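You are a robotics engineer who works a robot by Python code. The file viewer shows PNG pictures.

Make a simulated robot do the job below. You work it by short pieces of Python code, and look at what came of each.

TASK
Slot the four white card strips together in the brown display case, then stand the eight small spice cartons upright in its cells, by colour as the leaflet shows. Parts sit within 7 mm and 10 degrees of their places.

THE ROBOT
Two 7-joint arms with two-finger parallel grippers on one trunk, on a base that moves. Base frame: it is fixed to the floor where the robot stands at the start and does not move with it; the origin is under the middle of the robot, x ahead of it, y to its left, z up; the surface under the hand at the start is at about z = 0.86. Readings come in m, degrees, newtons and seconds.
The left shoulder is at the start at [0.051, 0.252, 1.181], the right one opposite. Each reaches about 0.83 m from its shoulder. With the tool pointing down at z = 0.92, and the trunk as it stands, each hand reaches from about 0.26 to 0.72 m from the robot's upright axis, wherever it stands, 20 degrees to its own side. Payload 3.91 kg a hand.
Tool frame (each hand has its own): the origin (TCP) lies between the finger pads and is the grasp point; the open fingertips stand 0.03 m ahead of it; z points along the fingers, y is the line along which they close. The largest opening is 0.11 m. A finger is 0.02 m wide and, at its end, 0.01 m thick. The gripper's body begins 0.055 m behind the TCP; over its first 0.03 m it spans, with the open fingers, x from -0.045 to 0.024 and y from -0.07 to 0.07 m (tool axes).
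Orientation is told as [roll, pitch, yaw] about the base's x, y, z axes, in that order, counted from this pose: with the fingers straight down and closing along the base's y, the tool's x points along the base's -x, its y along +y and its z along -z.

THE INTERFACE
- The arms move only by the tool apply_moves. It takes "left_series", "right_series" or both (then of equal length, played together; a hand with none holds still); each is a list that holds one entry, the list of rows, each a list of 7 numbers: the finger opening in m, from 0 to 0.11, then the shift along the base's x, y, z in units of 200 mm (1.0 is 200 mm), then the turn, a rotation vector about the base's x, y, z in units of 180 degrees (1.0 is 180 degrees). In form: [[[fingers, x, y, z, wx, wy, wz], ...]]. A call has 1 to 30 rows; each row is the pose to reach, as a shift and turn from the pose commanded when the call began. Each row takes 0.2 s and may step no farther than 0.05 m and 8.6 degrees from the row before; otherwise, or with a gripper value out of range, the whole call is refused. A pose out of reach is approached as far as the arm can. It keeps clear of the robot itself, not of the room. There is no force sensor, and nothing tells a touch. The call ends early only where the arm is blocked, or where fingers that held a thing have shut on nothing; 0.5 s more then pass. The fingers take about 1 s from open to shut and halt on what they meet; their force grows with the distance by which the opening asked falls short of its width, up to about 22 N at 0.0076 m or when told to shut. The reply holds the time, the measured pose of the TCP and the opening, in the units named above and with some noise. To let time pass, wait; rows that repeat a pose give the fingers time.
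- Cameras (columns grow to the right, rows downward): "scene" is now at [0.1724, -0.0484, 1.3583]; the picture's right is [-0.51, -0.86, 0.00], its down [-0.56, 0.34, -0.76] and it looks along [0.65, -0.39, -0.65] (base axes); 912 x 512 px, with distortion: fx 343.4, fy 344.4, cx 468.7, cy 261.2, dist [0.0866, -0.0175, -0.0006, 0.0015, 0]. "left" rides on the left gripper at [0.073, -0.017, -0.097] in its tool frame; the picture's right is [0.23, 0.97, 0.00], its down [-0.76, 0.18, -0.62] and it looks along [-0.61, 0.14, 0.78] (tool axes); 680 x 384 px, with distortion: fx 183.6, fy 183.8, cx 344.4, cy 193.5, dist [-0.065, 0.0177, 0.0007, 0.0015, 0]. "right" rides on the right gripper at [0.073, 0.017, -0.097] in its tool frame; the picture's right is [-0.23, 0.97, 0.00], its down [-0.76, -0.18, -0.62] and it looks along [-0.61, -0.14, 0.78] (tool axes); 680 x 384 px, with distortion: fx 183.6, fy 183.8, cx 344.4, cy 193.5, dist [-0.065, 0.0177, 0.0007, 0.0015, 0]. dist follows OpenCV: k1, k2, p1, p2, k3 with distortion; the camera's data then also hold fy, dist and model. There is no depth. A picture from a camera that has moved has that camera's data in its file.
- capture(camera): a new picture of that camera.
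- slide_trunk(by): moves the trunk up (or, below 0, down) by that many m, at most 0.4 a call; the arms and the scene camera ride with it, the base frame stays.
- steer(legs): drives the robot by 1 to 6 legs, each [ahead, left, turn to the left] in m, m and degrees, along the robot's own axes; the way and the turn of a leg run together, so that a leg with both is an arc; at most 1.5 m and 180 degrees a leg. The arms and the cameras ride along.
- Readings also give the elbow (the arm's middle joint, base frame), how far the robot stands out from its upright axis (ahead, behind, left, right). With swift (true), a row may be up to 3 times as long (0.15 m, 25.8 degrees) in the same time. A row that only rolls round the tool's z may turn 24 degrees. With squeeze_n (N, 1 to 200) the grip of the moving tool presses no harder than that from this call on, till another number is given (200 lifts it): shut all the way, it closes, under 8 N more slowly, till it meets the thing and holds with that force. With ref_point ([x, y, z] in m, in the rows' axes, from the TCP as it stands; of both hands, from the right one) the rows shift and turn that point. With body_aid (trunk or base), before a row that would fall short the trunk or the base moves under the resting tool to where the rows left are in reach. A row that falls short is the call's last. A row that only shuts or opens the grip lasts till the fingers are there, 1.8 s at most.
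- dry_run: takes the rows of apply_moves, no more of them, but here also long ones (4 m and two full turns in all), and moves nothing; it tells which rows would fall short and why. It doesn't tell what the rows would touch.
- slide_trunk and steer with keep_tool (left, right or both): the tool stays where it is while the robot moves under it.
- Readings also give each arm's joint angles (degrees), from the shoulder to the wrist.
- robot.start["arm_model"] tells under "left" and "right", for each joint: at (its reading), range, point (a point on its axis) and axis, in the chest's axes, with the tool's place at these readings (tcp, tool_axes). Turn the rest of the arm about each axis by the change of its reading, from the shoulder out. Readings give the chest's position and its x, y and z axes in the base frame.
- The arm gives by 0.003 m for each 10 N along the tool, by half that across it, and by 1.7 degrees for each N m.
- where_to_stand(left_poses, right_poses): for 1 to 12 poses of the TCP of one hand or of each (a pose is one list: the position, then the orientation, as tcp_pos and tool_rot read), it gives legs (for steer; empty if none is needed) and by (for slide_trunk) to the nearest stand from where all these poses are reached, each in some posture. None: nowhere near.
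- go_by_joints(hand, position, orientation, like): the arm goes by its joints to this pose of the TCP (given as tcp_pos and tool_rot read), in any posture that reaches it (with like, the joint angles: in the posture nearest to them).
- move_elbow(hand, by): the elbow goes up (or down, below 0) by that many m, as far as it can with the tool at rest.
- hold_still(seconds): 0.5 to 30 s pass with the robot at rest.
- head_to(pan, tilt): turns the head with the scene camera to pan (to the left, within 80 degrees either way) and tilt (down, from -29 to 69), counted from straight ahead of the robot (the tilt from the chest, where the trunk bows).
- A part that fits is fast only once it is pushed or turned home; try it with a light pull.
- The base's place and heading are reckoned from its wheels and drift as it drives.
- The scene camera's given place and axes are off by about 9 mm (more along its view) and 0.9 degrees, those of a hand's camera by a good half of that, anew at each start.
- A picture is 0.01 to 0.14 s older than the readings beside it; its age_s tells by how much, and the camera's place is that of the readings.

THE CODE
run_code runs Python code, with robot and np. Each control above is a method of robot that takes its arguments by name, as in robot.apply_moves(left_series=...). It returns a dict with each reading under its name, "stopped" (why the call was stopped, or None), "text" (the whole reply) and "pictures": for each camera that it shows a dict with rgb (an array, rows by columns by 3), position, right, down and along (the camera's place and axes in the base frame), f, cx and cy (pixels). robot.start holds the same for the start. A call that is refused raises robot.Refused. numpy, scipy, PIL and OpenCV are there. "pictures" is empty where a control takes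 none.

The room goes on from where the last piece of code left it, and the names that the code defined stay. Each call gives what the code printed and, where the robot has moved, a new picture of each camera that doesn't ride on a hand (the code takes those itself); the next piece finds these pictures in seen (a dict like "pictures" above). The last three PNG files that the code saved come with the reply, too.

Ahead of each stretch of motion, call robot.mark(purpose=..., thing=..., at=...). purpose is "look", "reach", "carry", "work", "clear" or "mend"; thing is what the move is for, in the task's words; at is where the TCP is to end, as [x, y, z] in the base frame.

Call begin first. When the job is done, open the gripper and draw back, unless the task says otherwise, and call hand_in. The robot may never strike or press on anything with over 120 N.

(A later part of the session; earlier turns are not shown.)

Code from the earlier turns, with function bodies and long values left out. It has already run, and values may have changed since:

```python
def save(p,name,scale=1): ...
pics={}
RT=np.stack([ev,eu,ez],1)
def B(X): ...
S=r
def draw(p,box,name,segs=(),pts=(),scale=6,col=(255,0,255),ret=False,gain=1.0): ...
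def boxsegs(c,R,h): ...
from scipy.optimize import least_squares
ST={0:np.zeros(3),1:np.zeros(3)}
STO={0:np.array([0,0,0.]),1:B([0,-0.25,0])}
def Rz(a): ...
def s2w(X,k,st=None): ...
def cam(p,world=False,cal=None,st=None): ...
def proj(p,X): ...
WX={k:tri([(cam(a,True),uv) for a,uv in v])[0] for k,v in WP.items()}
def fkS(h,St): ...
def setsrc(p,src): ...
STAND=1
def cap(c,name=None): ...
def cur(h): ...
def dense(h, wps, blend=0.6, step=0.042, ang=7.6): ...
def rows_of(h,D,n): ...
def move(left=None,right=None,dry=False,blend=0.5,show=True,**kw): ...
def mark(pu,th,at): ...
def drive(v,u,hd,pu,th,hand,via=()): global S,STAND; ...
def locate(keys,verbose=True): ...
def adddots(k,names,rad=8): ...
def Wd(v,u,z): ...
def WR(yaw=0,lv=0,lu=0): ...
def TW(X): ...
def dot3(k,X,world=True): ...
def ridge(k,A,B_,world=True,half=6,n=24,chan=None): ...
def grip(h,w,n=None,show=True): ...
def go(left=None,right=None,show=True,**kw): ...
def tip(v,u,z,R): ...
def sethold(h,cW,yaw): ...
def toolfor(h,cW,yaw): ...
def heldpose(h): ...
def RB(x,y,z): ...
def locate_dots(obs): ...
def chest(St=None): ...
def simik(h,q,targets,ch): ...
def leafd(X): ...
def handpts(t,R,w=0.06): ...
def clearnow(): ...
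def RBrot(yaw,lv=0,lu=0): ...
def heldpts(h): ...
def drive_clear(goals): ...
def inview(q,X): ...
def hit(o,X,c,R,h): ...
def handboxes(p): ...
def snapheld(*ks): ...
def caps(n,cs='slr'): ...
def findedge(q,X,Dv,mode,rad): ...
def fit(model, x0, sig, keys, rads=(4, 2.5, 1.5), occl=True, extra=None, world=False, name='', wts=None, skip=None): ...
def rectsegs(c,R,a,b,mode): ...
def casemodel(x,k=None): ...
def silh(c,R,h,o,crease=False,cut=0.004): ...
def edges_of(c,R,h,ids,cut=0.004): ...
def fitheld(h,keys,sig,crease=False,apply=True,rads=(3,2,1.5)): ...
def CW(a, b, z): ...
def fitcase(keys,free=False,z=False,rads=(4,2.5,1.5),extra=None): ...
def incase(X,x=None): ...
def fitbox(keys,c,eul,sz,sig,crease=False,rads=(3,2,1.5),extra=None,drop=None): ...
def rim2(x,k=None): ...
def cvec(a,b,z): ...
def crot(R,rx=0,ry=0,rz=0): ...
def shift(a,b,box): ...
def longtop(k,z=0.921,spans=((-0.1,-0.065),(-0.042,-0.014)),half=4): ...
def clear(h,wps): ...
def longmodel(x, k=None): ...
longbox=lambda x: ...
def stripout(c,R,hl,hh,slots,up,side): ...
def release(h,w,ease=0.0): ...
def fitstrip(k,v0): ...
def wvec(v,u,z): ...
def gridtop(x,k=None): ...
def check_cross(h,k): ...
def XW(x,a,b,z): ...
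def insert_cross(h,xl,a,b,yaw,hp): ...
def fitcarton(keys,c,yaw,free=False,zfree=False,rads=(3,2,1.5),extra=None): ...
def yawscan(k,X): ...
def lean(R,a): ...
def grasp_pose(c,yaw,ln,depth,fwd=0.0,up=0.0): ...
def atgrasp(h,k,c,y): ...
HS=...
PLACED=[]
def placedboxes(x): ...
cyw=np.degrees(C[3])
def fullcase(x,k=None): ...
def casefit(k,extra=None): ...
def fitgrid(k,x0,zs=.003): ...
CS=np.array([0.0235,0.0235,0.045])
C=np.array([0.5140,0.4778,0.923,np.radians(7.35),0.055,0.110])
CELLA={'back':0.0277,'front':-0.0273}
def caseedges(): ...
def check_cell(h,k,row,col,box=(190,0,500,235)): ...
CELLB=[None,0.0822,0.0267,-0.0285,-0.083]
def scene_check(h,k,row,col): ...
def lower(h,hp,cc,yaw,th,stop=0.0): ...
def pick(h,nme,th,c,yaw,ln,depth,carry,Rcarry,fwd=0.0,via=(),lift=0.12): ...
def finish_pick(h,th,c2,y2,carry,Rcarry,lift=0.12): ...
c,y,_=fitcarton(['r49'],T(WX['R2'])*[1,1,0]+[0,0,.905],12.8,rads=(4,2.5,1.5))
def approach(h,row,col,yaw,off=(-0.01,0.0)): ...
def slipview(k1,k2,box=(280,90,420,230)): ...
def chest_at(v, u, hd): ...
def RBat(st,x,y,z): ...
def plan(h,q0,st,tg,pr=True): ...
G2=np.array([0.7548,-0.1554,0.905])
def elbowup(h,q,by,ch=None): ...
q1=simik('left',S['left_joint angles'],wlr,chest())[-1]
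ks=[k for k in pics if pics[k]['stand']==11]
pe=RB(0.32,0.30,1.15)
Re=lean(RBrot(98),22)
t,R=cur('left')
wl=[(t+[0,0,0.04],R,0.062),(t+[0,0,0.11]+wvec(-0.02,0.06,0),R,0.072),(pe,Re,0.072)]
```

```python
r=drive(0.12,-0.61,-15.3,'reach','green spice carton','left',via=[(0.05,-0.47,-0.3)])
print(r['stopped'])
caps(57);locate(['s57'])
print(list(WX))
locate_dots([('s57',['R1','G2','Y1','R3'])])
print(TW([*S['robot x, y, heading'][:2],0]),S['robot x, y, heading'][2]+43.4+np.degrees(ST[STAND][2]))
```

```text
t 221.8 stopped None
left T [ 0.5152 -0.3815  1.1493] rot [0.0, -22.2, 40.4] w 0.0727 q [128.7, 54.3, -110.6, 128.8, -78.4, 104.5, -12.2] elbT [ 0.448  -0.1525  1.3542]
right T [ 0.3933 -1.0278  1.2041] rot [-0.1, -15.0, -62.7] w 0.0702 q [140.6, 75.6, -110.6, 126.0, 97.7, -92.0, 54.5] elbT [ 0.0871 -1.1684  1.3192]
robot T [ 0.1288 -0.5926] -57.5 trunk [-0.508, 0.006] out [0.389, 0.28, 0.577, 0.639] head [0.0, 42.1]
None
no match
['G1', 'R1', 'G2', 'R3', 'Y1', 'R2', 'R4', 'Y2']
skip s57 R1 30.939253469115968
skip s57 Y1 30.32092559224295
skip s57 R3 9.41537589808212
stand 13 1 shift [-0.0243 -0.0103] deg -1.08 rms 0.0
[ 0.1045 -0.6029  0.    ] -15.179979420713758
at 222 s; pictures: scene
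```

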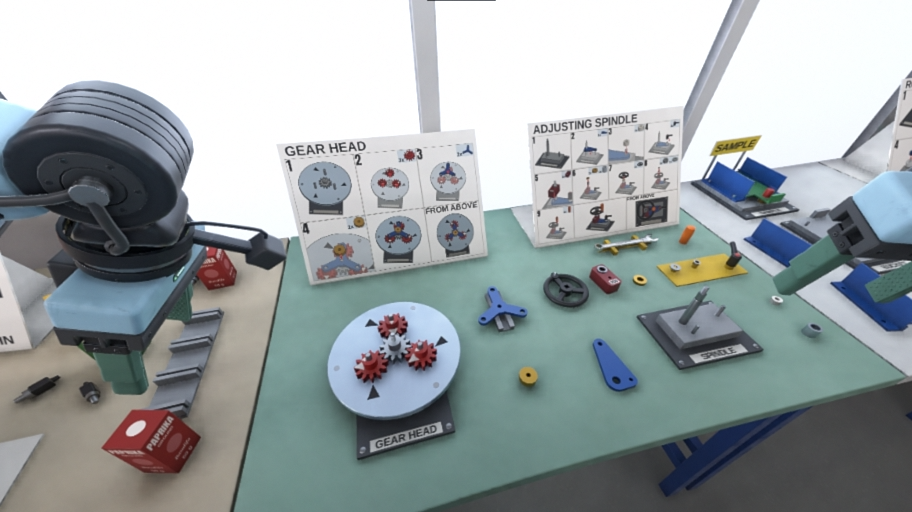

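```python
o=np.array([*S['robot x, y, heading'][:2],0]);wv=s2w(STO[13],12);ST[13]=np.array([*(wv-STO[13])[:2],ST[12][2]])
CART={'R1':(0.5447,-0.2869,-16.3),'G2':(0.7548,-0.1554,-5.4),'Y1':(0.8378,-0.0838,37.8),'R3':(0.9191,-0.2644,5)}
def cartsegs(names): 
    o=[]
    for n in names: v,u,y=CART[n];o+=boxsegs(B([v,u,0.905]),RT@Rz(np.radians(y)),CS)
    return o
draw(cam('l57',True),(0,0,680,384),'a.png',cartsegs(CART),scale=2)
```

```text
at 222 s; pictures: a.png
```

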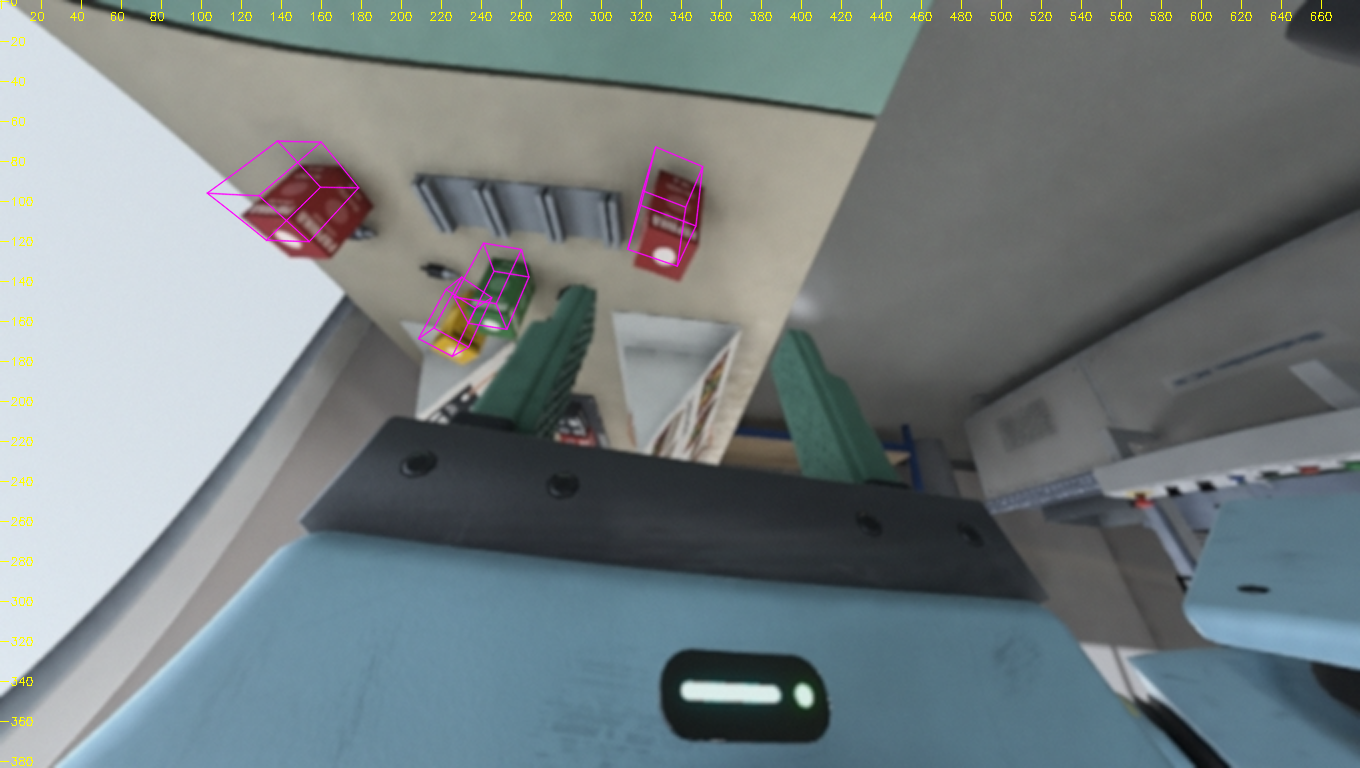

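```python
def locate_px(obs):
    k=pics[obs[0][0]]['stand']
    def f(x):
        st=dict(ST);st[k]=x
        return np.concatenate([proj(cam(a,True,None,st),WX[n_])[0]-np.array(uv) for a,n_,uv in obs])
    o=least_squares(f,ST[k],x_scale=0.001);ST[k]=o.x;print('rms',np.sqrt((o.fun**2).mean()))
def whereami(): print('robot',TW([*S['robot x, y, heading'][:2],0])[:2],S['robot x, y, heading'][2]+43.4+np.degrees(ST[STAND][2]))
locate_px([('l57','R1',(331.5,128)),('l57','R3',(144,119)),('l57','G2',(245.5,162)),('s57','R1',(136,428))]);whereami()
locate_dots([('s57',['R1']),('l57',['R1','G2','R3'])]);whereami()
draw(cam('l57',True),(80,40,420,240),'a.png',cartsegs(CART),scale=4)
draw(cam('s57',True),(0,200,340,512),'b.png',cartsegs(CART),scale=3)
g,Rg=grasp_pose(G2,84.6,22,0.018,0.003)
wp=[(g-Rg[:,2]*0.075,Rg),(g,Rg,None,.55)]
clear('left',wp);move(wp,None,dry=True)
```

```text
rms 0.4970550521102969
robot [ 0.1219 -0.6112] -15.808529366515655
stand 13 4 shift [-0.0069 -0.0192] deg -1.67 rms 0.3
robot [ 0.1219 -0.6118] -15.767330220429956
left leaflet clearance arm 0.071 (end 0.071) hand 0.120 (end 0.133) q [ 102.   57. -121.   63.  -97.   73.  -69.] elbow [ 0.4685 -0.1722  1.2529]
14 rows: every row is in reach
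at 222 s; pictures: scene, a.png, b.png
```

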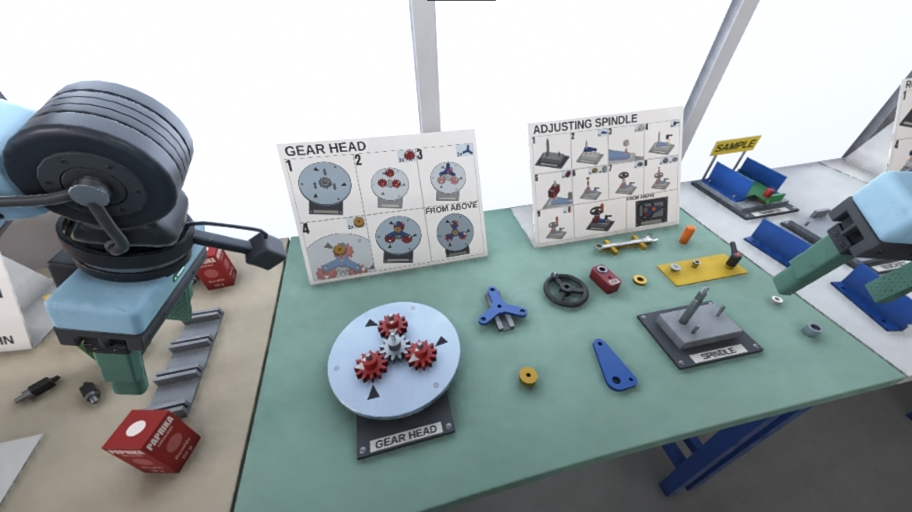

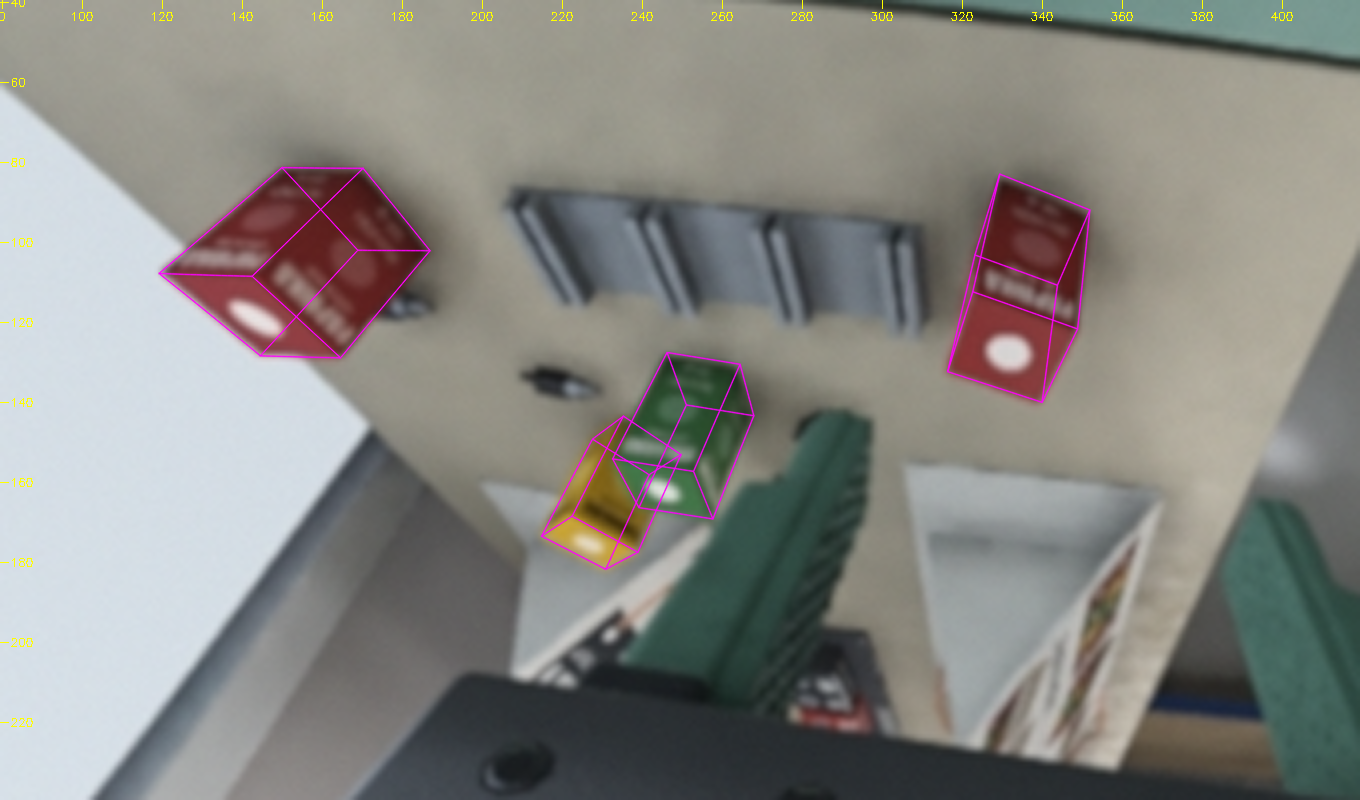

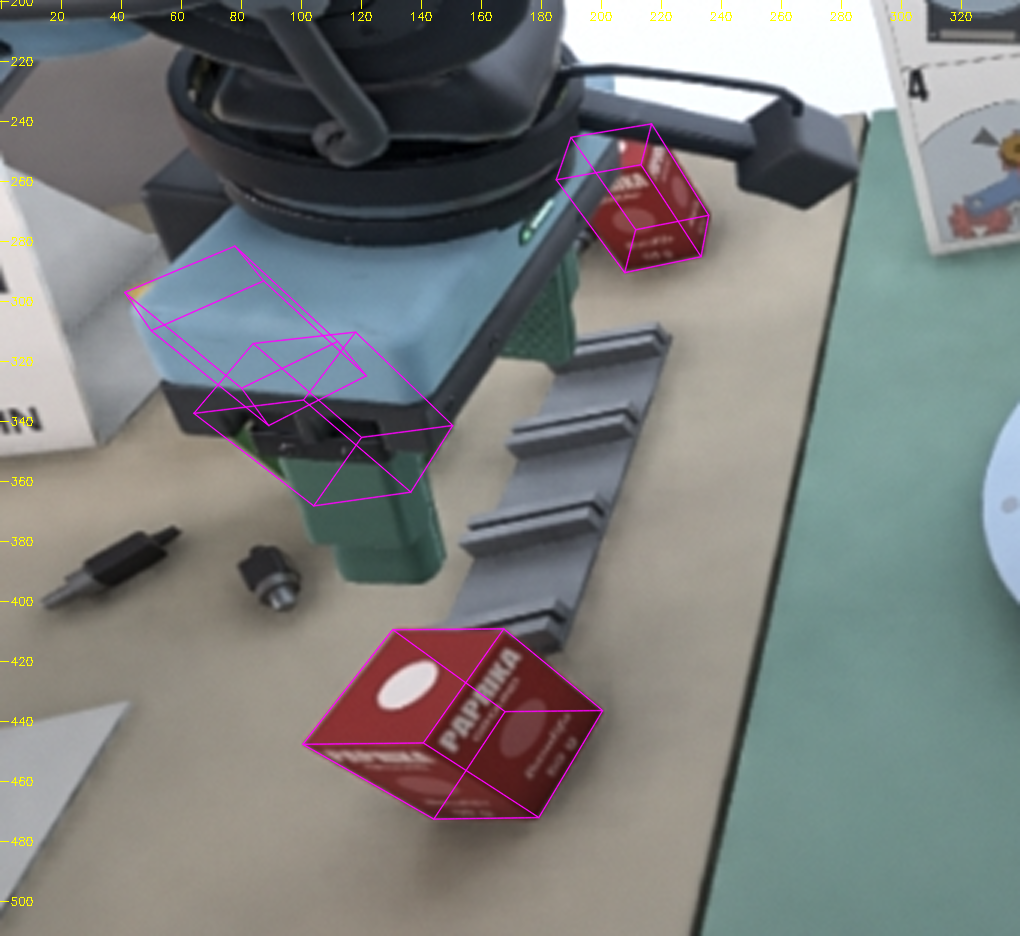

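```python
carry=RB(0.36,0.30,1.18);Rc_=lean(RBrot(cyw),22)
qg=simik('left',S['left_joint angles'],[(g-Rg[:,2]*0.075,Rg),(g,Rg),(g+[0,0,.12],Rg),(carry,Rc_)],chest())[-1];print(qg.round(0))
for st in [(0.085,0.56,-0.3),(0.085,0.50,-0.3),(0.085,0.45,-0.3)]:
    c=CW(CELLA['front'],CELLB[2],0.908);gg,RR=grasp_pose(c,cyw,22,0.018,0.003)
    plan('left',qg,st,[(gg+[0,0,.14],RR),(gg,RR)])
    c=CW(CELLA['front'],CELLB[4],0.908);gg,RR=grasp_pose(c,cyw,22,0.018,0.003)
    plan('right',S['right_joint angles'],st,[(gg+[0,0,.14],RR),(gg,RR)])
```

```text
[ 135.   69. -109.  135.  -91.   85. -108.]
left (0.085, 0.56, -0.3) arm 0.176 hand 0.125 err 0.000 [ 106.   -4. -117.   99. -109.   70.  -63.] elbow [0.425 0.762 1.285]
right (0.085, 0.56, -0.3) arm 0.103 hand 0.018 err 0.000 [ 107.   40. -122.  125.   55.  -62.   89.] elbow [0.364 0.111 1.277]
left (0.085, 0.5, -0.3) arm 0.176 hand 0.125 err 0.000 [ 106.    6. -118.  109. -114.   70.  -62.] elbow [0.429 0.761 1.287]
right (0.085, 0.5, -0.3) arm 0.103 hand 0.018 err 0.000 [ 107.   29. -121.  121.   57.  -63.   96.] elbow [0.397 0.11  1.283]
left (0.085, 0.45, -0.3) arm 0.176 hand 0.125 err 0.000 [ 106.   15. -119.  116. -117.   71.  -63.] elbow [0.424 0.762 1.285]
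right (0.085, 0.45, -0.3) arm 0.103 hand 0.018 err 0.000 [ 107.   19. -121.  116.   60.  -63.  100.] elbow [0.416 0.111 1.287]
at 222 s; pictures: none, as the robot has not moved
```

```python
pick('left','G2','green spice carton',G2,84.6,22,0.018,carry,Rc_,fwd=0.003)
print(S['left_joint angles'])
R3=np.array([0.9191,-0.2644,0.905])
for ln in (22,26,30,34):
    print(ln)
    g,Rg=grasp_pose(R3,5,ln,0.018,0.003)
    for st in [(0.2,0.01,24.7),(0.2,-0.04,24.7),(0.12,-0.12,24.7),(0.12,-0.2,35),(0.12,-0.2,24.7)]:
        plan('right',S['right_joint angles'],st,[(g-Rg[:,2]*0.075,Rg),(g,Rg)])
    c=CW(CELLA['front'],CELLB[4],0.908);gg,RR=grasp_pose(c,cyw,ln,0.018,0.003)
    plan('right',S['right_joint angles'],(0.085,0.53,-.3),[(gg+[0,0,.14],RR),(gg,RR)])
```

```text
left leaflet clearance arm 0.071 (end 0.071) hand 0.120 (end 0.133) q [ 102.   57. -121.   63.  -97.   73.  -69.] elbow [ 0.4685 -0.1722  1.2529]
{"left joints allow a turn about the tool's z of": [100.0, -240.0]}
left now arm 0.067 hand 0.131
right now arm 0.672 hand 0.568
box {'l105': (67, 0.13)}
left [ 0.7563 -0.155   0.9052] 83.39184507973948 in tool mm [13.8641 -2.1127 54.3911]
left width 0.0475 stopped None [ 0.7533 -0.1619  0.9609] [0.0, -21.7, 42.7] t 226.8
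left leaflet clearance arm 0.072 (end 0.217) hand 0.111 (end 0.275) q [ 134.   69. -108.  135.  -91.   86. -108.] elbow [ 0.3993 -0.1134  1.3327]
{"left joints allow a turn about the tool's z of": [60.0, -280.0]}
!! off left [ 0.0024 -0.001  -0.0017]
width 0.0475
held left {'l106': (56, 0.06)}
  d mm [ 0.5206  2.0248 -0.5366] deg [-0.1436 -0.0493  1.0549] size [0.0235 0.0235 0.045 ]
  in tool [13.6707 -0.2447 55.0456] [179.8616 -21.6521 179.9848]
[134.1, 69.0, -108.3, 135.0, -91.5, 85.1, -107.8]
22
right (0.2, 0.01, 24.7) arm 0.169 hand 0.100 err 0.000 [ 106.   63. -124.   75.   87.  -46.   37.] elbow [ 0.59  -0.4    1.263]
right (0.2, -0.04, 24.7) arm 0.169 hand 0.122 err 0.000 [ 105.   58. -123.   76.   84.  -47.   44.] elbow [ 0.605 -0.426  1.263]
right (0.12, -0.12, 24.7) arm 0.169 hand 0.127 err 0.000 [  94.   35. -113.   40.   98.  -51.   27.] elbow [ 0.564 -0.378  1.224]
right (0.12, -0.2, 35) arm 0.169 hand 0.127 err 0.000 [  99.   46. -118.   55.   91.  -51.   44.] elbow [ 0.603 -0.437  1.245]
right (0.12, -0.2, 24.7) arm 0.169 hand 0.127 err 0.000 [  92.   23. -110.   26.   98.  -54.   27.] elbow [ 0.562 -0.383  1.209]
right (0.085, 0.53, -0.3) arm 0.103 hand 0.018 err 0.000 [ 106.   35. -122.  123.   56.  -62.   92.] elbow [0.38 0.11 1.28]
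26
right (0.2, 0.01, 24.7) arm 0.174 hand 0.100 err 0.000 [ 107.   65. -126.   79.   80.  -42.   43.] elbow [ 0.584 -0.409  1.263]
right (0.2, -0.04, 24.7) arm 0.174 hand 0.122 err 0.000 [ 106.   60. -124.   80.   77.  -44.   50.] elbow [ 0.6   -0.435  1.263]
right (0.12, -0.12, 24.7) arm 0.174 hand 0.127 err 0.000 [  96.   39. -115.   47.   92.  -47.   34.] elbow [ 0.562 -0.397  1.231]
right (0.12, -0.2, 35) arm 0.174 hand 0.127 err 0.000 [ 100.   48. -120.   61.   84.  -47.   51.] elbow [ 0.602 -0.449  1.248]
right (0.12, -0.2, 24.7) arm 0.174 hand 0.127 err 0.000 [  94.   27. -113.   38.   91.  -49.   37.] elbow [ 0.565 -0.411  1.219]
right (0.085, 0.53, -0.3) arm 0.111 hand 0.022 err 0.000 [ 105.   35. -122.  125.   49.  -64.   96.] elbow [0.379 0.107 1.275]
30
right (0.2, 0.01, 24.7) arm 0.175 hand 0.100 err 0.000 [ 108.   67. -127.   83.   73.  -39.   49.] elbow [ 0.578 -0.417  1.263]
right (0.2, -0.04, 24.7) arm 0.178 hand 0.121 err 0.000 [ 106.   62. -125.   84.   69.  -42.   57.] elbow [ 0.595 -0.442  1.263]
right (0.12, -0.12, 24.7) arm 0.178 hand 0.127 err 0.000 [  97.   41. -117.   54.   85.  -42.   42.] elbow [ 0.56  -0.411  1.235]
right (0.12, -0.2, 35) arm 0.178 hand 0.127 err 0.000 [ 101.   50. -121.   65.   76.  -44.   59.] elbow [ 0.6   -0.458  1.25 ]
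right (0.12, -0.2, 24.7) arm 0.178 hand 0.127 err 0.000 [  95.   30. -115.   46.   85.  -45.   45.] elbow [ 0.566 -0.429  1.225]
right (0.085, 0.53, -0.3) arm 0.118 hand 0.023 err 0.000 [ 104.   36. -123.  127.   42.  -66.  100.] elbow [0.378 0.105 1.268]
34
right (0.2, 0.01, 24.7) arm 0.167 hand 0.099 err 0.000 [ 108.   68. -129.   86.   64.  -36.   57.] elbow [ 0.573 -0.424  1.262]
right (0.2, -0.04, 24.7) arm 0.179 hand 0.121 err 0.000 [ 106.   63. -126.   87.   60.  -39.   65.] elbow [ 0.591 -0.449  1.261]
right (0.12, -0.12, 24.7) arm 0.182 hand 0.127 err 0.000 [  98.   43. -119.   59.   77.  -39.   50.] elbow [ 0.558 -0.422  1.238]
right (0.12, -0.2, 35) arm 0.182 hand 0.127 err 0.000 [ 101.   51. -123.   69.   68.  -42.   67.] elbow [ 0.599 -0.466  1.251]
right (0.12, -0.2, 24.7) arm 0.182 hand 0.127 err 0.000 [  96.   33. -117.   52.   77.  -42.   54.] elbow [ 0.566 -0.441  1.228]
right (0.085, 0.53, -0.3) arm 0.124 hand 0.023 err 0.000 [ 103.   36. -124.  129.   35.  -68.  104.] elbow [0.377 0.103 1.261]
at 231 s; pictures: scene, a.png
```

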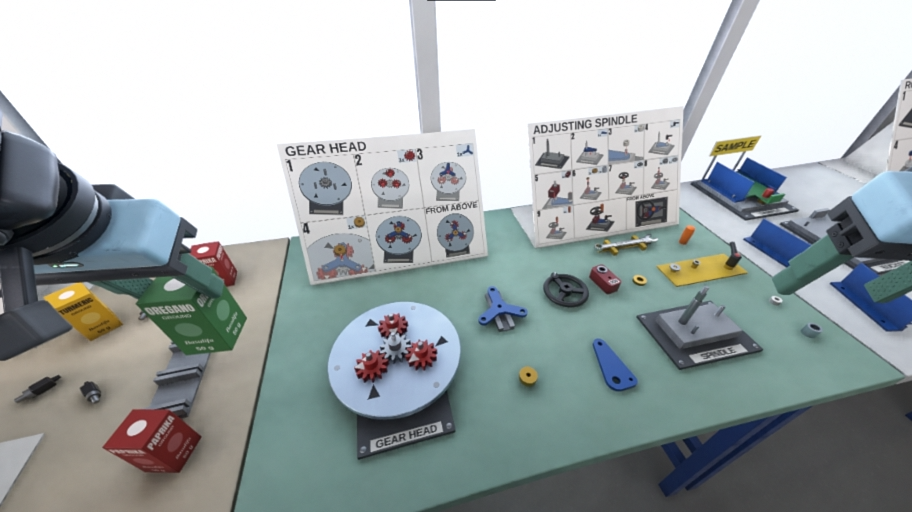

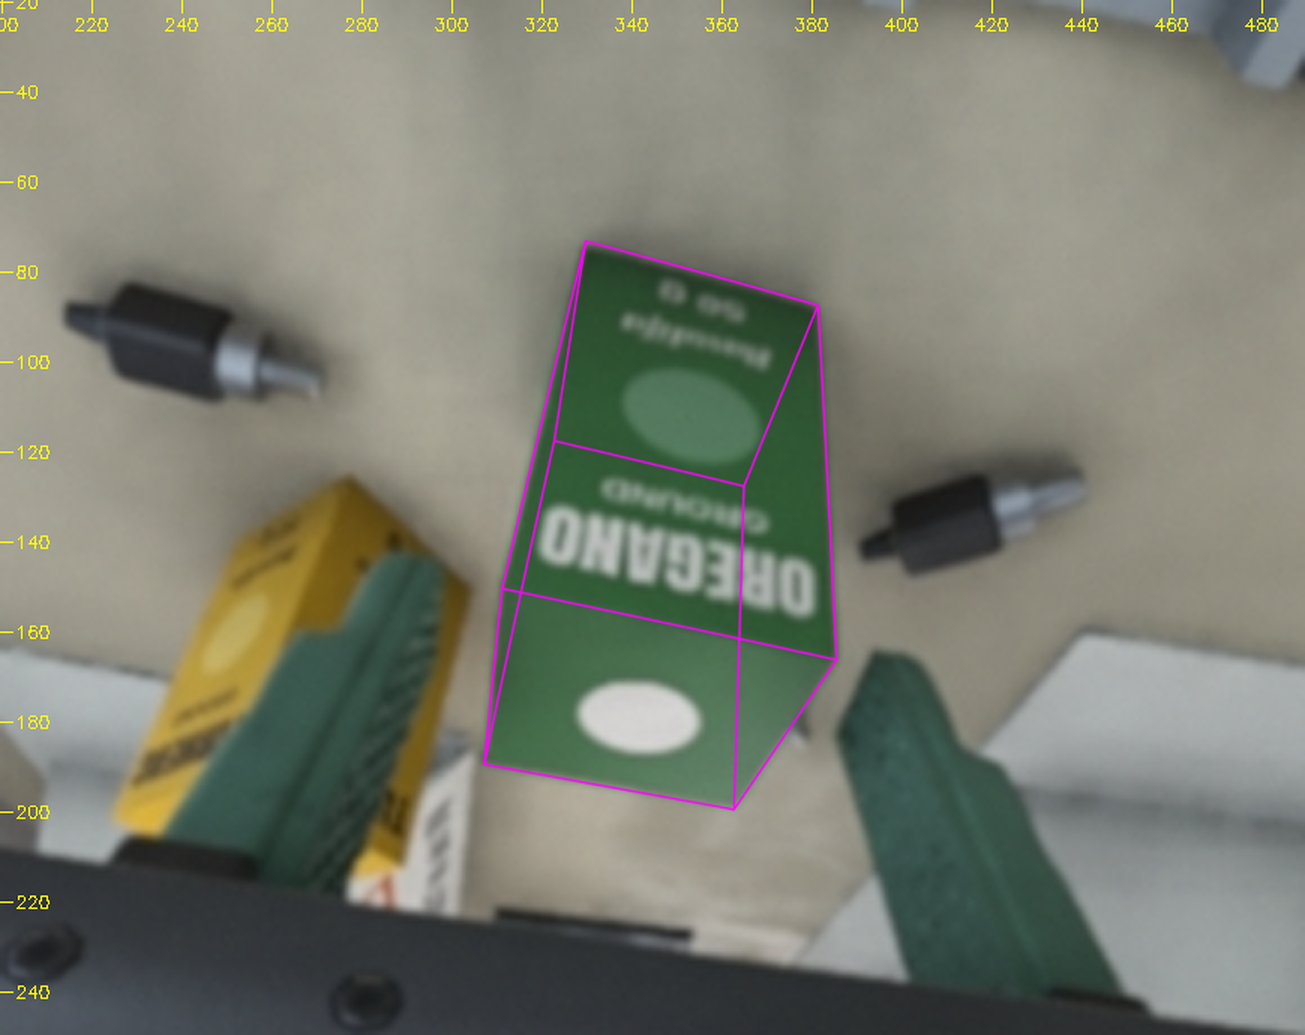

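```python
assert drive_clear([(0.08,-0.30,4.7),(0.18,-0.02,24.7)])>0.05
r=drive(0.18,-0.02,24.7,'reach','red spice carton','right',via=[(0.08,-0.30,4.7)])
caps(58);locate(['s58']);whereami()
del CART['G2']
locate_dots([('s58',['Y1','R3']),('r58',['Y1','R3'])]);whereami()
c,y,_=fitcarton(['s58','r58'],R3,5);print(c,y)
CART['R3']=(c[0],c[1],y)
draw(cam('r58',True),(160,20,500,240),'a.png',cartsegs(CART),scale=4)
draw(cam('s58',True),(572,200,912,512),'b.png',cartsegs(CART),scale=3)
```

```text
drive: leaflet clearance 0.036, table leg 0.304
Traceback (most recent call last):
  File "code92", line 1, in <module>
    assert drive_clear([(0.08,-0.30,4.7),(0.18,-0.02,24.7)])>0.05
           ^^^^^^^^^^^^^^^^^^^^^^^^^^^^^^^^^^^^^^^^^^^^^^^^^^^^^^
AssertionError
at 231 s; pictures: none, as the robot has not moved
```

```python
for via in [(0.08,-0.30,4.7),(0.05,-0.35,4.7),(0.04,-0.35,4.7),(0.06,-0.40,10),(0.06,-0.35,15),(0.08,-0.35,24.7)]:
    print(via);drive_clear([via,(0.18,-0.02,24.7)])
for e in [(0.18,-0.02,24.7),(0.12,-0.12,24.7),(0.12,-0.05,30),(0.12,-0.0,35)]: print(e);drive_clear([e])
g,Rg=grasp_pose(R3,5,30,0.018,0.003)
for st in [(0.12,-0.12,24.7),(0.12,-0.05,24.7),(0.12,-0.05,30),(0.12,0.0,30),(0.14,0.0,30)]:
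    plan('right',S['right_joint angles'],st,[(g-Rg[:,2]*0.075,Rg),(g,Rg)]);drive_clear([st])
```

```text
(0.08, -0.3, 4.7)
drive: leaflet clearance 0.036, table leg 0.304
(0.05, -0.35, 4.7)
drive: leaflet clearance 0.064, table leg 0.310
(0.04, -0.35, 4.7)
drive: leaflet clearance 0.069, table leg 0.315
(0.06, -0.4, 10)
drive: leaflet clearance 0.078, table leg 0.300
(0.06, -0.35, 15)
drive: leaflet clearance 0.065, table leg 0.312
(0.08, -0.35, 24.7)
drive: leaflet clearance 0.062, table leg 0.298
(0.18, -0.02, 24.7)
drive: leaflet clearance 0.000, table leg 0.214
(0.12, -0.12, 24.7)
drive: leaflet clearance 0.001, table leg 0.255
(0.12, -0.05, 30)
drive: leaflet clearance 0.000, table leg 0.242
(0.12, -0.0, 35)
drive: leaflet clearance 0.001, table leg 0.230
right (0.12, -0.12, 24.7) arm 0.178 hand 0.127 err 0.000 [  97.   41. -117.   54.   85.  -42.   42.] elbow [ 0.56  -0.411  1.235]
drive: leaflet clearance 0.001, table leg 0.255
right (0.12, -0.05, 24.7) arm 0.175 hand 0.089 err 0.000 [  98.   49. -118.   55.   89.  -40.   34.] elbow [ 0.548 -0.383  1.239]
drive: leaflet clearance 0.001, table leg 0.249
right (0.12, -0.05, 30) arm 0.167 hand 0.060 err 0.000 [ 102.   58. -123.   64.   85.  -38.   40.] elbow [ 0.559 -0.396  1.251]
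drive: leaflet clearance 0.000, table leg 0.242
right (0.12, 0.0, 30) arm 0.153 hand 0.043 err 0.000 [ 102.   63. -125.   63.   90.  -36.   32.] elbow [ 0.548 -0.369  1.251]
drive: leaflet clearance 0.001, table leg 0.237
right (0.14, 0.0, 30) arm 0.158 hand 0.055 err 0.000 [ 105.   66. -127.   70.   84.  -37.   39.] elbow [ 0.559 -0.386  1.257]
drive: leaflet clearance 0.001, table leg 0.227
at 231 s; pictures: none, as the robot has not moved
```

```python
assert drive_clear([(0.045,-0.38,8),(0.17,-0.03,24.7)])>0.06
r=drive(0.17,-0.03,24.7,'reach','red spice carton','right',via=[(0.045,-0.38,8)])
caps(58);locate(['s58']);whereami()
del CART['G2']
draw(cam('r58',True),(160,20,500,240),'a.png',cartsegs(CART),scale=4)
draw(cam('s58',True),(572,200,912,512),'b.png',cartsegs(CART),scale=3)
```

```text
drive: leaflet clearance 0.078, table leg 0.313
t 236.4 stopped None
left T [0.3472 0.4172 1.1778] rot [-0.1, -22.1, -8.7] w 0.0475 q [134.0, 69.1, -108.3, 135.0, -91.6, 85.1, -107.7] elbT [0.0248 0.5385 1.3327]
right T [ 0.6488 -0.1682  1.2027] rot [-0.2, -14.9, -21.4] w 0.0702 q [140.4, 75.5, -110.7, 126.0, 97.6, -91.9, 54.5] elbT [ 0.5085 -0.4724  1.3203]
robot T [ 0.1639 -0.0142] -16.1 trunk [-0.509, 0.006] out [0.388, 0.28, 0.62, 0.64] head [0.0, 42.1]
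stand 14 [197] shift [ 0.0123 -0.0165] deg -1.97 rms 0.11
robot [ 0.1761 -0.0307] 25.328202625460627
at 236 s; pictures: scene, a.png, b.png
```

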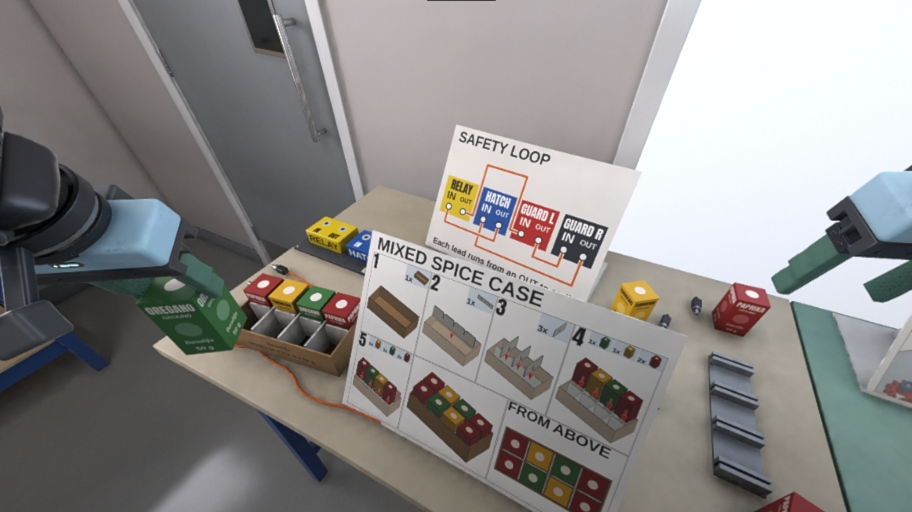

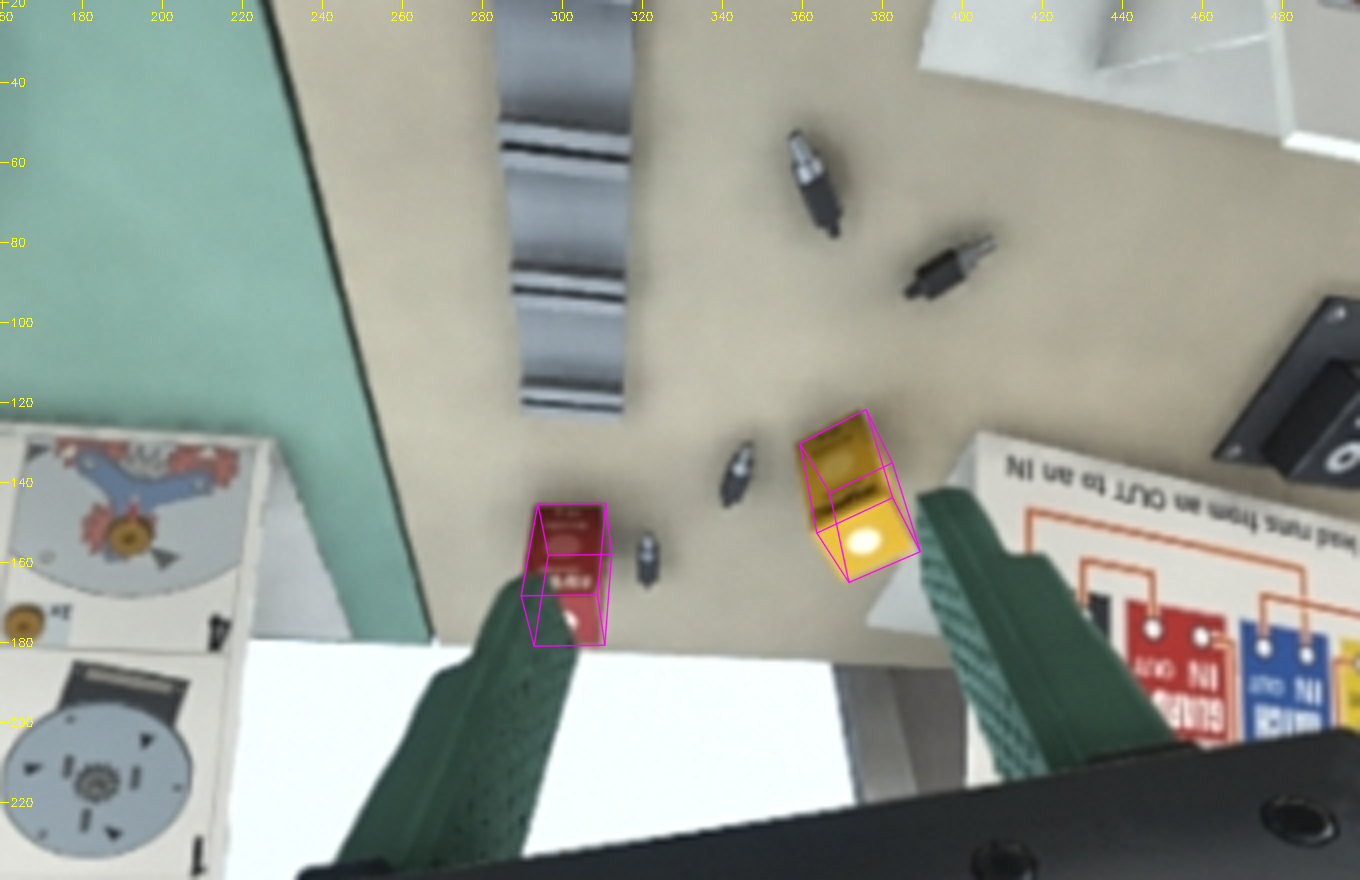

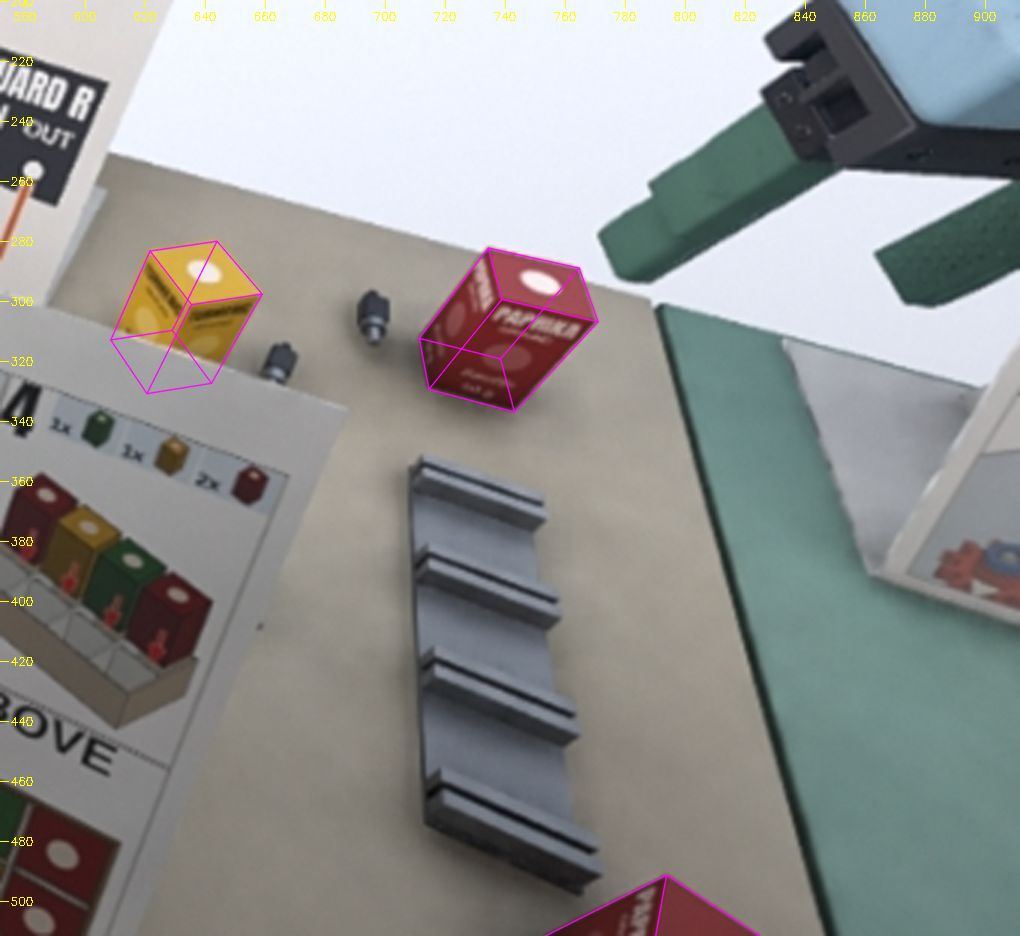

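```python
c,y,_=fitcarton(['s58','r58'],R3,5);print(c,y)
carry=RB(0.40,-0.26,1.275);Rc_=lean(RBrot(cyw),30)
pick('right','R3','red spice carton',c,y,30,0.017,carry,Rc_,fwd=0.004,lift=0.16)
print(S['right_joint angles'])
drive_clear([(0.085,0.55,-0.3)]);drive_clear([(0.08,0.25,10),(0.085,0.55,-0.3)])
```

```text
box {'s58': (73, 0.12), 'r58': (55, 0.87)}
[ 0.9198 -0.2642  0.905 ] 4.20196608245182
right leaflet clearance arm 0.179 (end 0.179) hand 0.099 (end 0.127) q [ 105.   60. -124.   77.   75.  -40.   51.] elbow [ 0.5807 -0.4217  1.2591]
{"right joints allow a turn about the tool's z of": [120.0, -220.0]}
!! off right [-0.0005  0.0025  0.0004]
left now arm 0.295 hand 0.171
right now arm 0.183 hand 0.130
box {'r107': (66, 0.15)}
right [ 0.9194 -0.2649  0.904 ] 3.932442873837051 in tool mm [18.3135 -2.9625 53.4194]
right width 0.0473 stopped None [ 0.9076 -0.2645  0.9607] [-0.2, -29.9, -37.3] t 241.5
right leaflet clearance arm 0.187 (end 0.254) hand 0.061 (end 0.061) q [ 142.   62. -104.  125.   96.  -82.   56.] elbow [ 0.535  -0.4461  1.3761]
{"right joints allow a turn about the tool's z of": [110.0, -220.0]}
width 0.0473
held right {'r108': (52, 0.1)}
  d mm [0.1603 0.5852 0.8819] deg [-0.5559 -0.3606  0.2418] size [0.0235 0.0235 0.045 ]
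  in tool [17.4748 -0.4466 54.3751] [179.7006 -29.5401 179.8318]
[139.3, 62.3, -101.1, 125.0, 95.4, -82.3, 55.5]
drive: leaflet clearance 0.045, table leg 0.347
drive: leaflet clearance 0.045, table leg 0.347
at 245 s; pictures: scene, a.png
```

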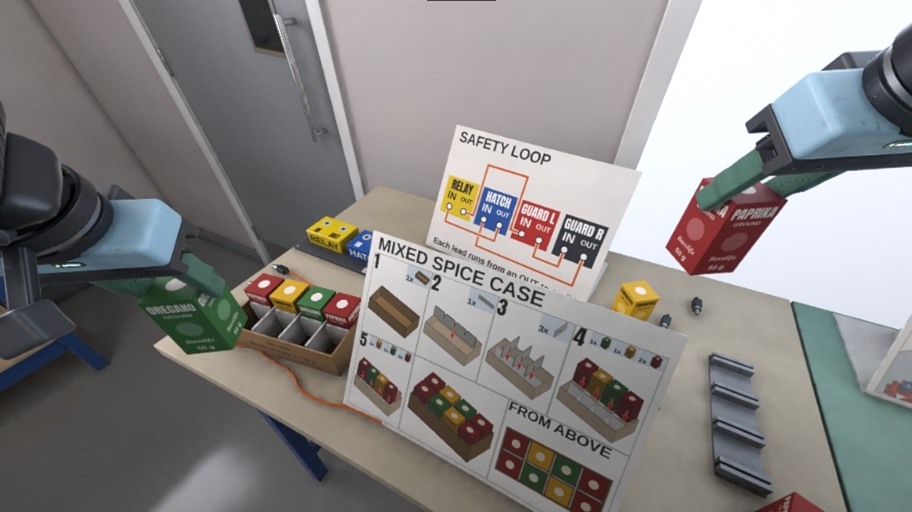

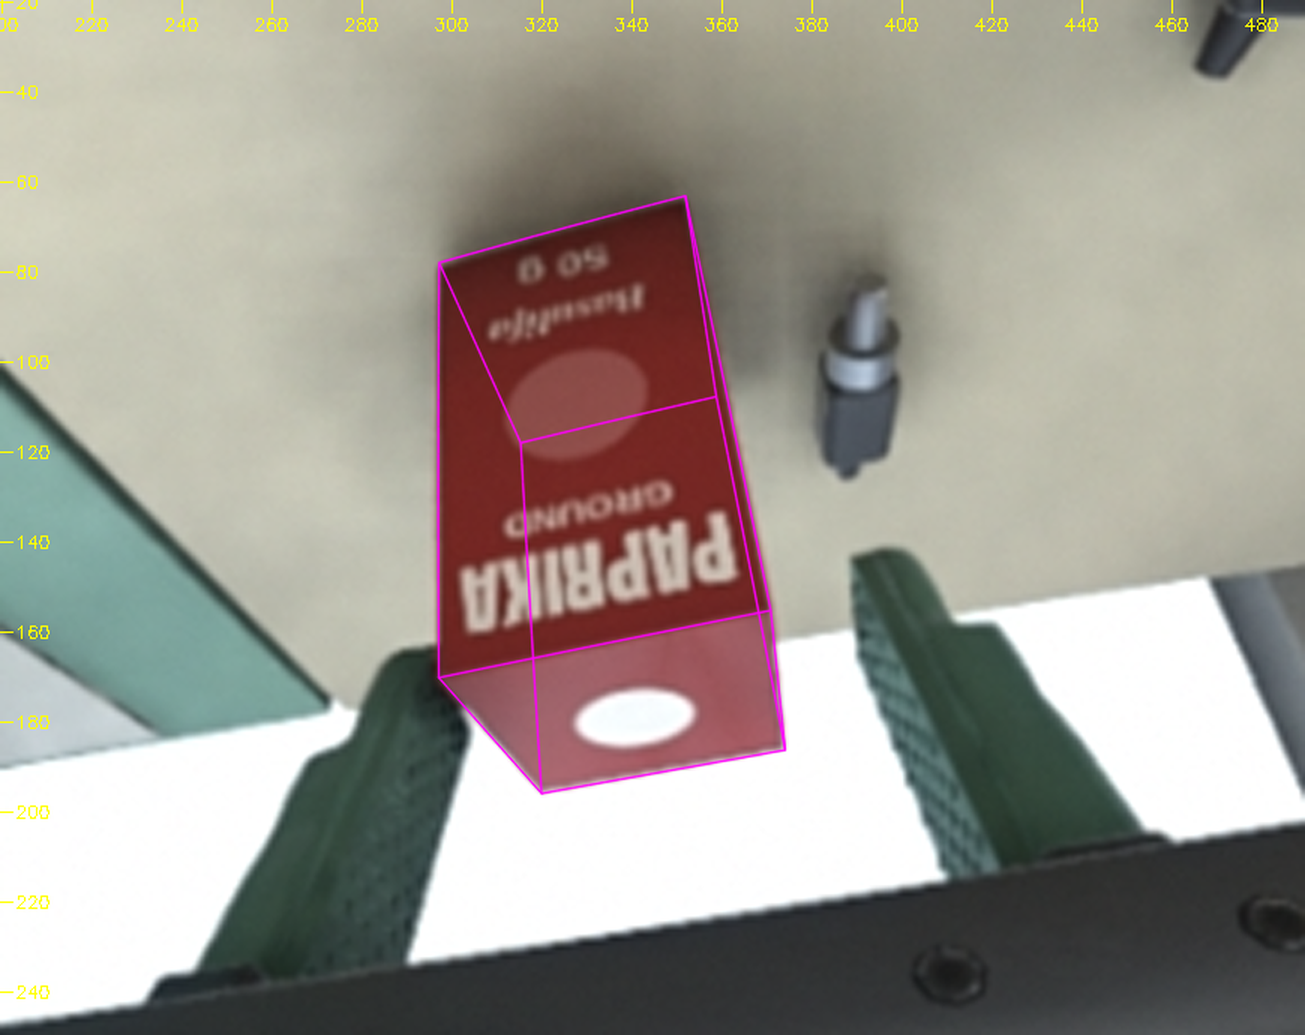

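```python
del CART['R3']
r=drive(0.085,0.53,-0.3,'carry','green and red spice cartons','left')
caps(59);locate(['s59']);whereami()
print(fitcase(['s59'],extra=placedboxes),C)
fitheld('left',['l59'],HS,crease=True,apply=False);fitheld('right',['r59'],HS,crease=True,apply=False)
wl=approach('left','front',2,cyw,(-.012,.02));print(clear('left',wl),move(wl,None,dry=True))
wr=approach('right','front',4,cyw,(-.015,.005));print(clear('right',wr),move(None,wr,dry=True))
```

```text
t 250.5 stopped None
left T [0.396  0.8428 1.1783] rot [0.0, -22.2, -33.8] w 0.0475 q [133.8, 69.1, -108.5, 135.0, -91.7, 85.0, -107.8] elbT [0.1572 1.0907 1.3322]
right T [0.4563 0.2841 1.2734] rot [0.3, -30.3, -33.8] w 0.0473 q [139.3, 62.2, -101.2, 125.0, 95.3, -82.4, 55.7] elbT [0.2137 0.0044 1.3693]
robot T [0.0442 0.5345] -41.0 trunk [-0.509, 0.005] out [0.427, 0.28, 0.621, 0.602] head [0.0, 42.1]
stand 15 [184] shift [ 0.0353 -0.0023] deg -1.89 rms 0.13
robot [0.0795 0.5322] 0.5069780574831981
case {'s59': (67, 0.05)}
[0.5151 0.4782 0.923  0.1325 0.055  0.11  ] [0.514  0.4778 0.923  0.1283 0.055  0.11  ]
held left {'l59': (55, 0.21)}
  d mm [-0.3405 -0.1941  0.0091] deg [ 0.0384 -0.525  -0.3094] size [0.0235 0.0235 0.045 ]
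held right {'r59': (51, 0.08)}
  d mm [-0.1463  0.0028 -0.0059] deg [ 0.0148 -0.3921 -0.0127] size [0.0235 0.0235 0.045 ]
left leaflet clearance arm 0.200 (end 0.200) hand 0.136 (end 0.136) q [ 112.    4. -111.  106. -103.   74.  -68.] elbow [0.4149 0.777  1.3249]
14 rows: every row is in reach
0.13572238841153259 True
right leaflet clearance arm 0.150 (end 0.150) hand 0.029 (end 0.029) q [ 112.   39. -117.  130.   55.  -68.   95.] elbow [0.3645 0.0914 1.3073]
11 rows: every row is in reach
0.028999347645026523 True
at 251 s; pictures: scene
```

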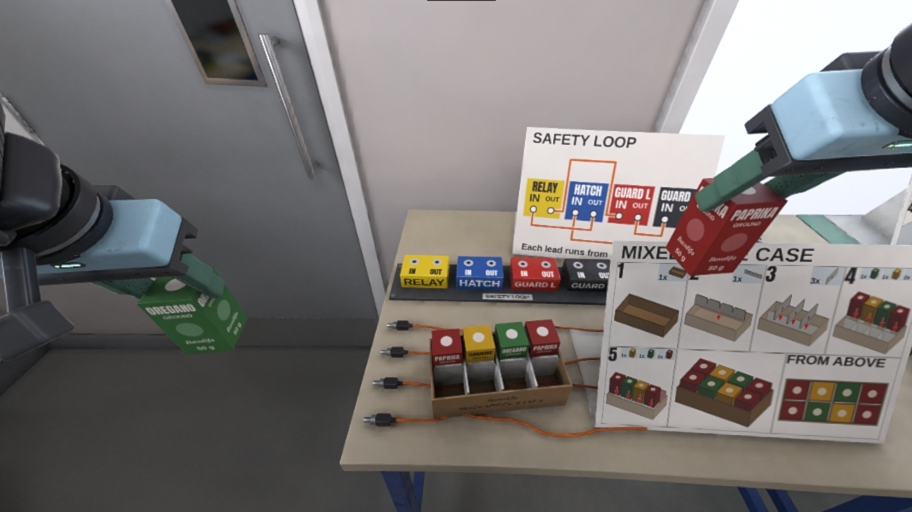

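```python
mark('carry','green spice carton',wl[-1][0])
go(left=wl,show=False)
caps(60)
hp,he,x,cc=check_cell('left','l60','front',2)
scene_check('left','s60','front',2)
slipview('l59','l60',(280,60,420,230))
print(S['left_joint angles'])
```

```text
{"left joints allow a turn about the tool's z of": [100.0, -260.0]}
!! off left [-0.0008  0.0021 -0.0013]
 {'l60': (158, 0.17)}
 {'l60': (159, 0.18)}
l60 [0.5156 0.4801 0.922 ] 7.59 [  0.3  54.3  -1.3 -55.9]
=> carton foot off cell mm [-1.7  1.1 67.7] rot [0.1 0.1 7.5]
case {'s60': (36, 0.07)}
box {'s60': (0, 9.0)}
=> scene: off cell mm [-1.1  2.7]
[111.9, 4.0, -111.0, 106.3, -103.5, 74.6, -67.6]
at 254 s; pictures: scene, a.png, b.png
```

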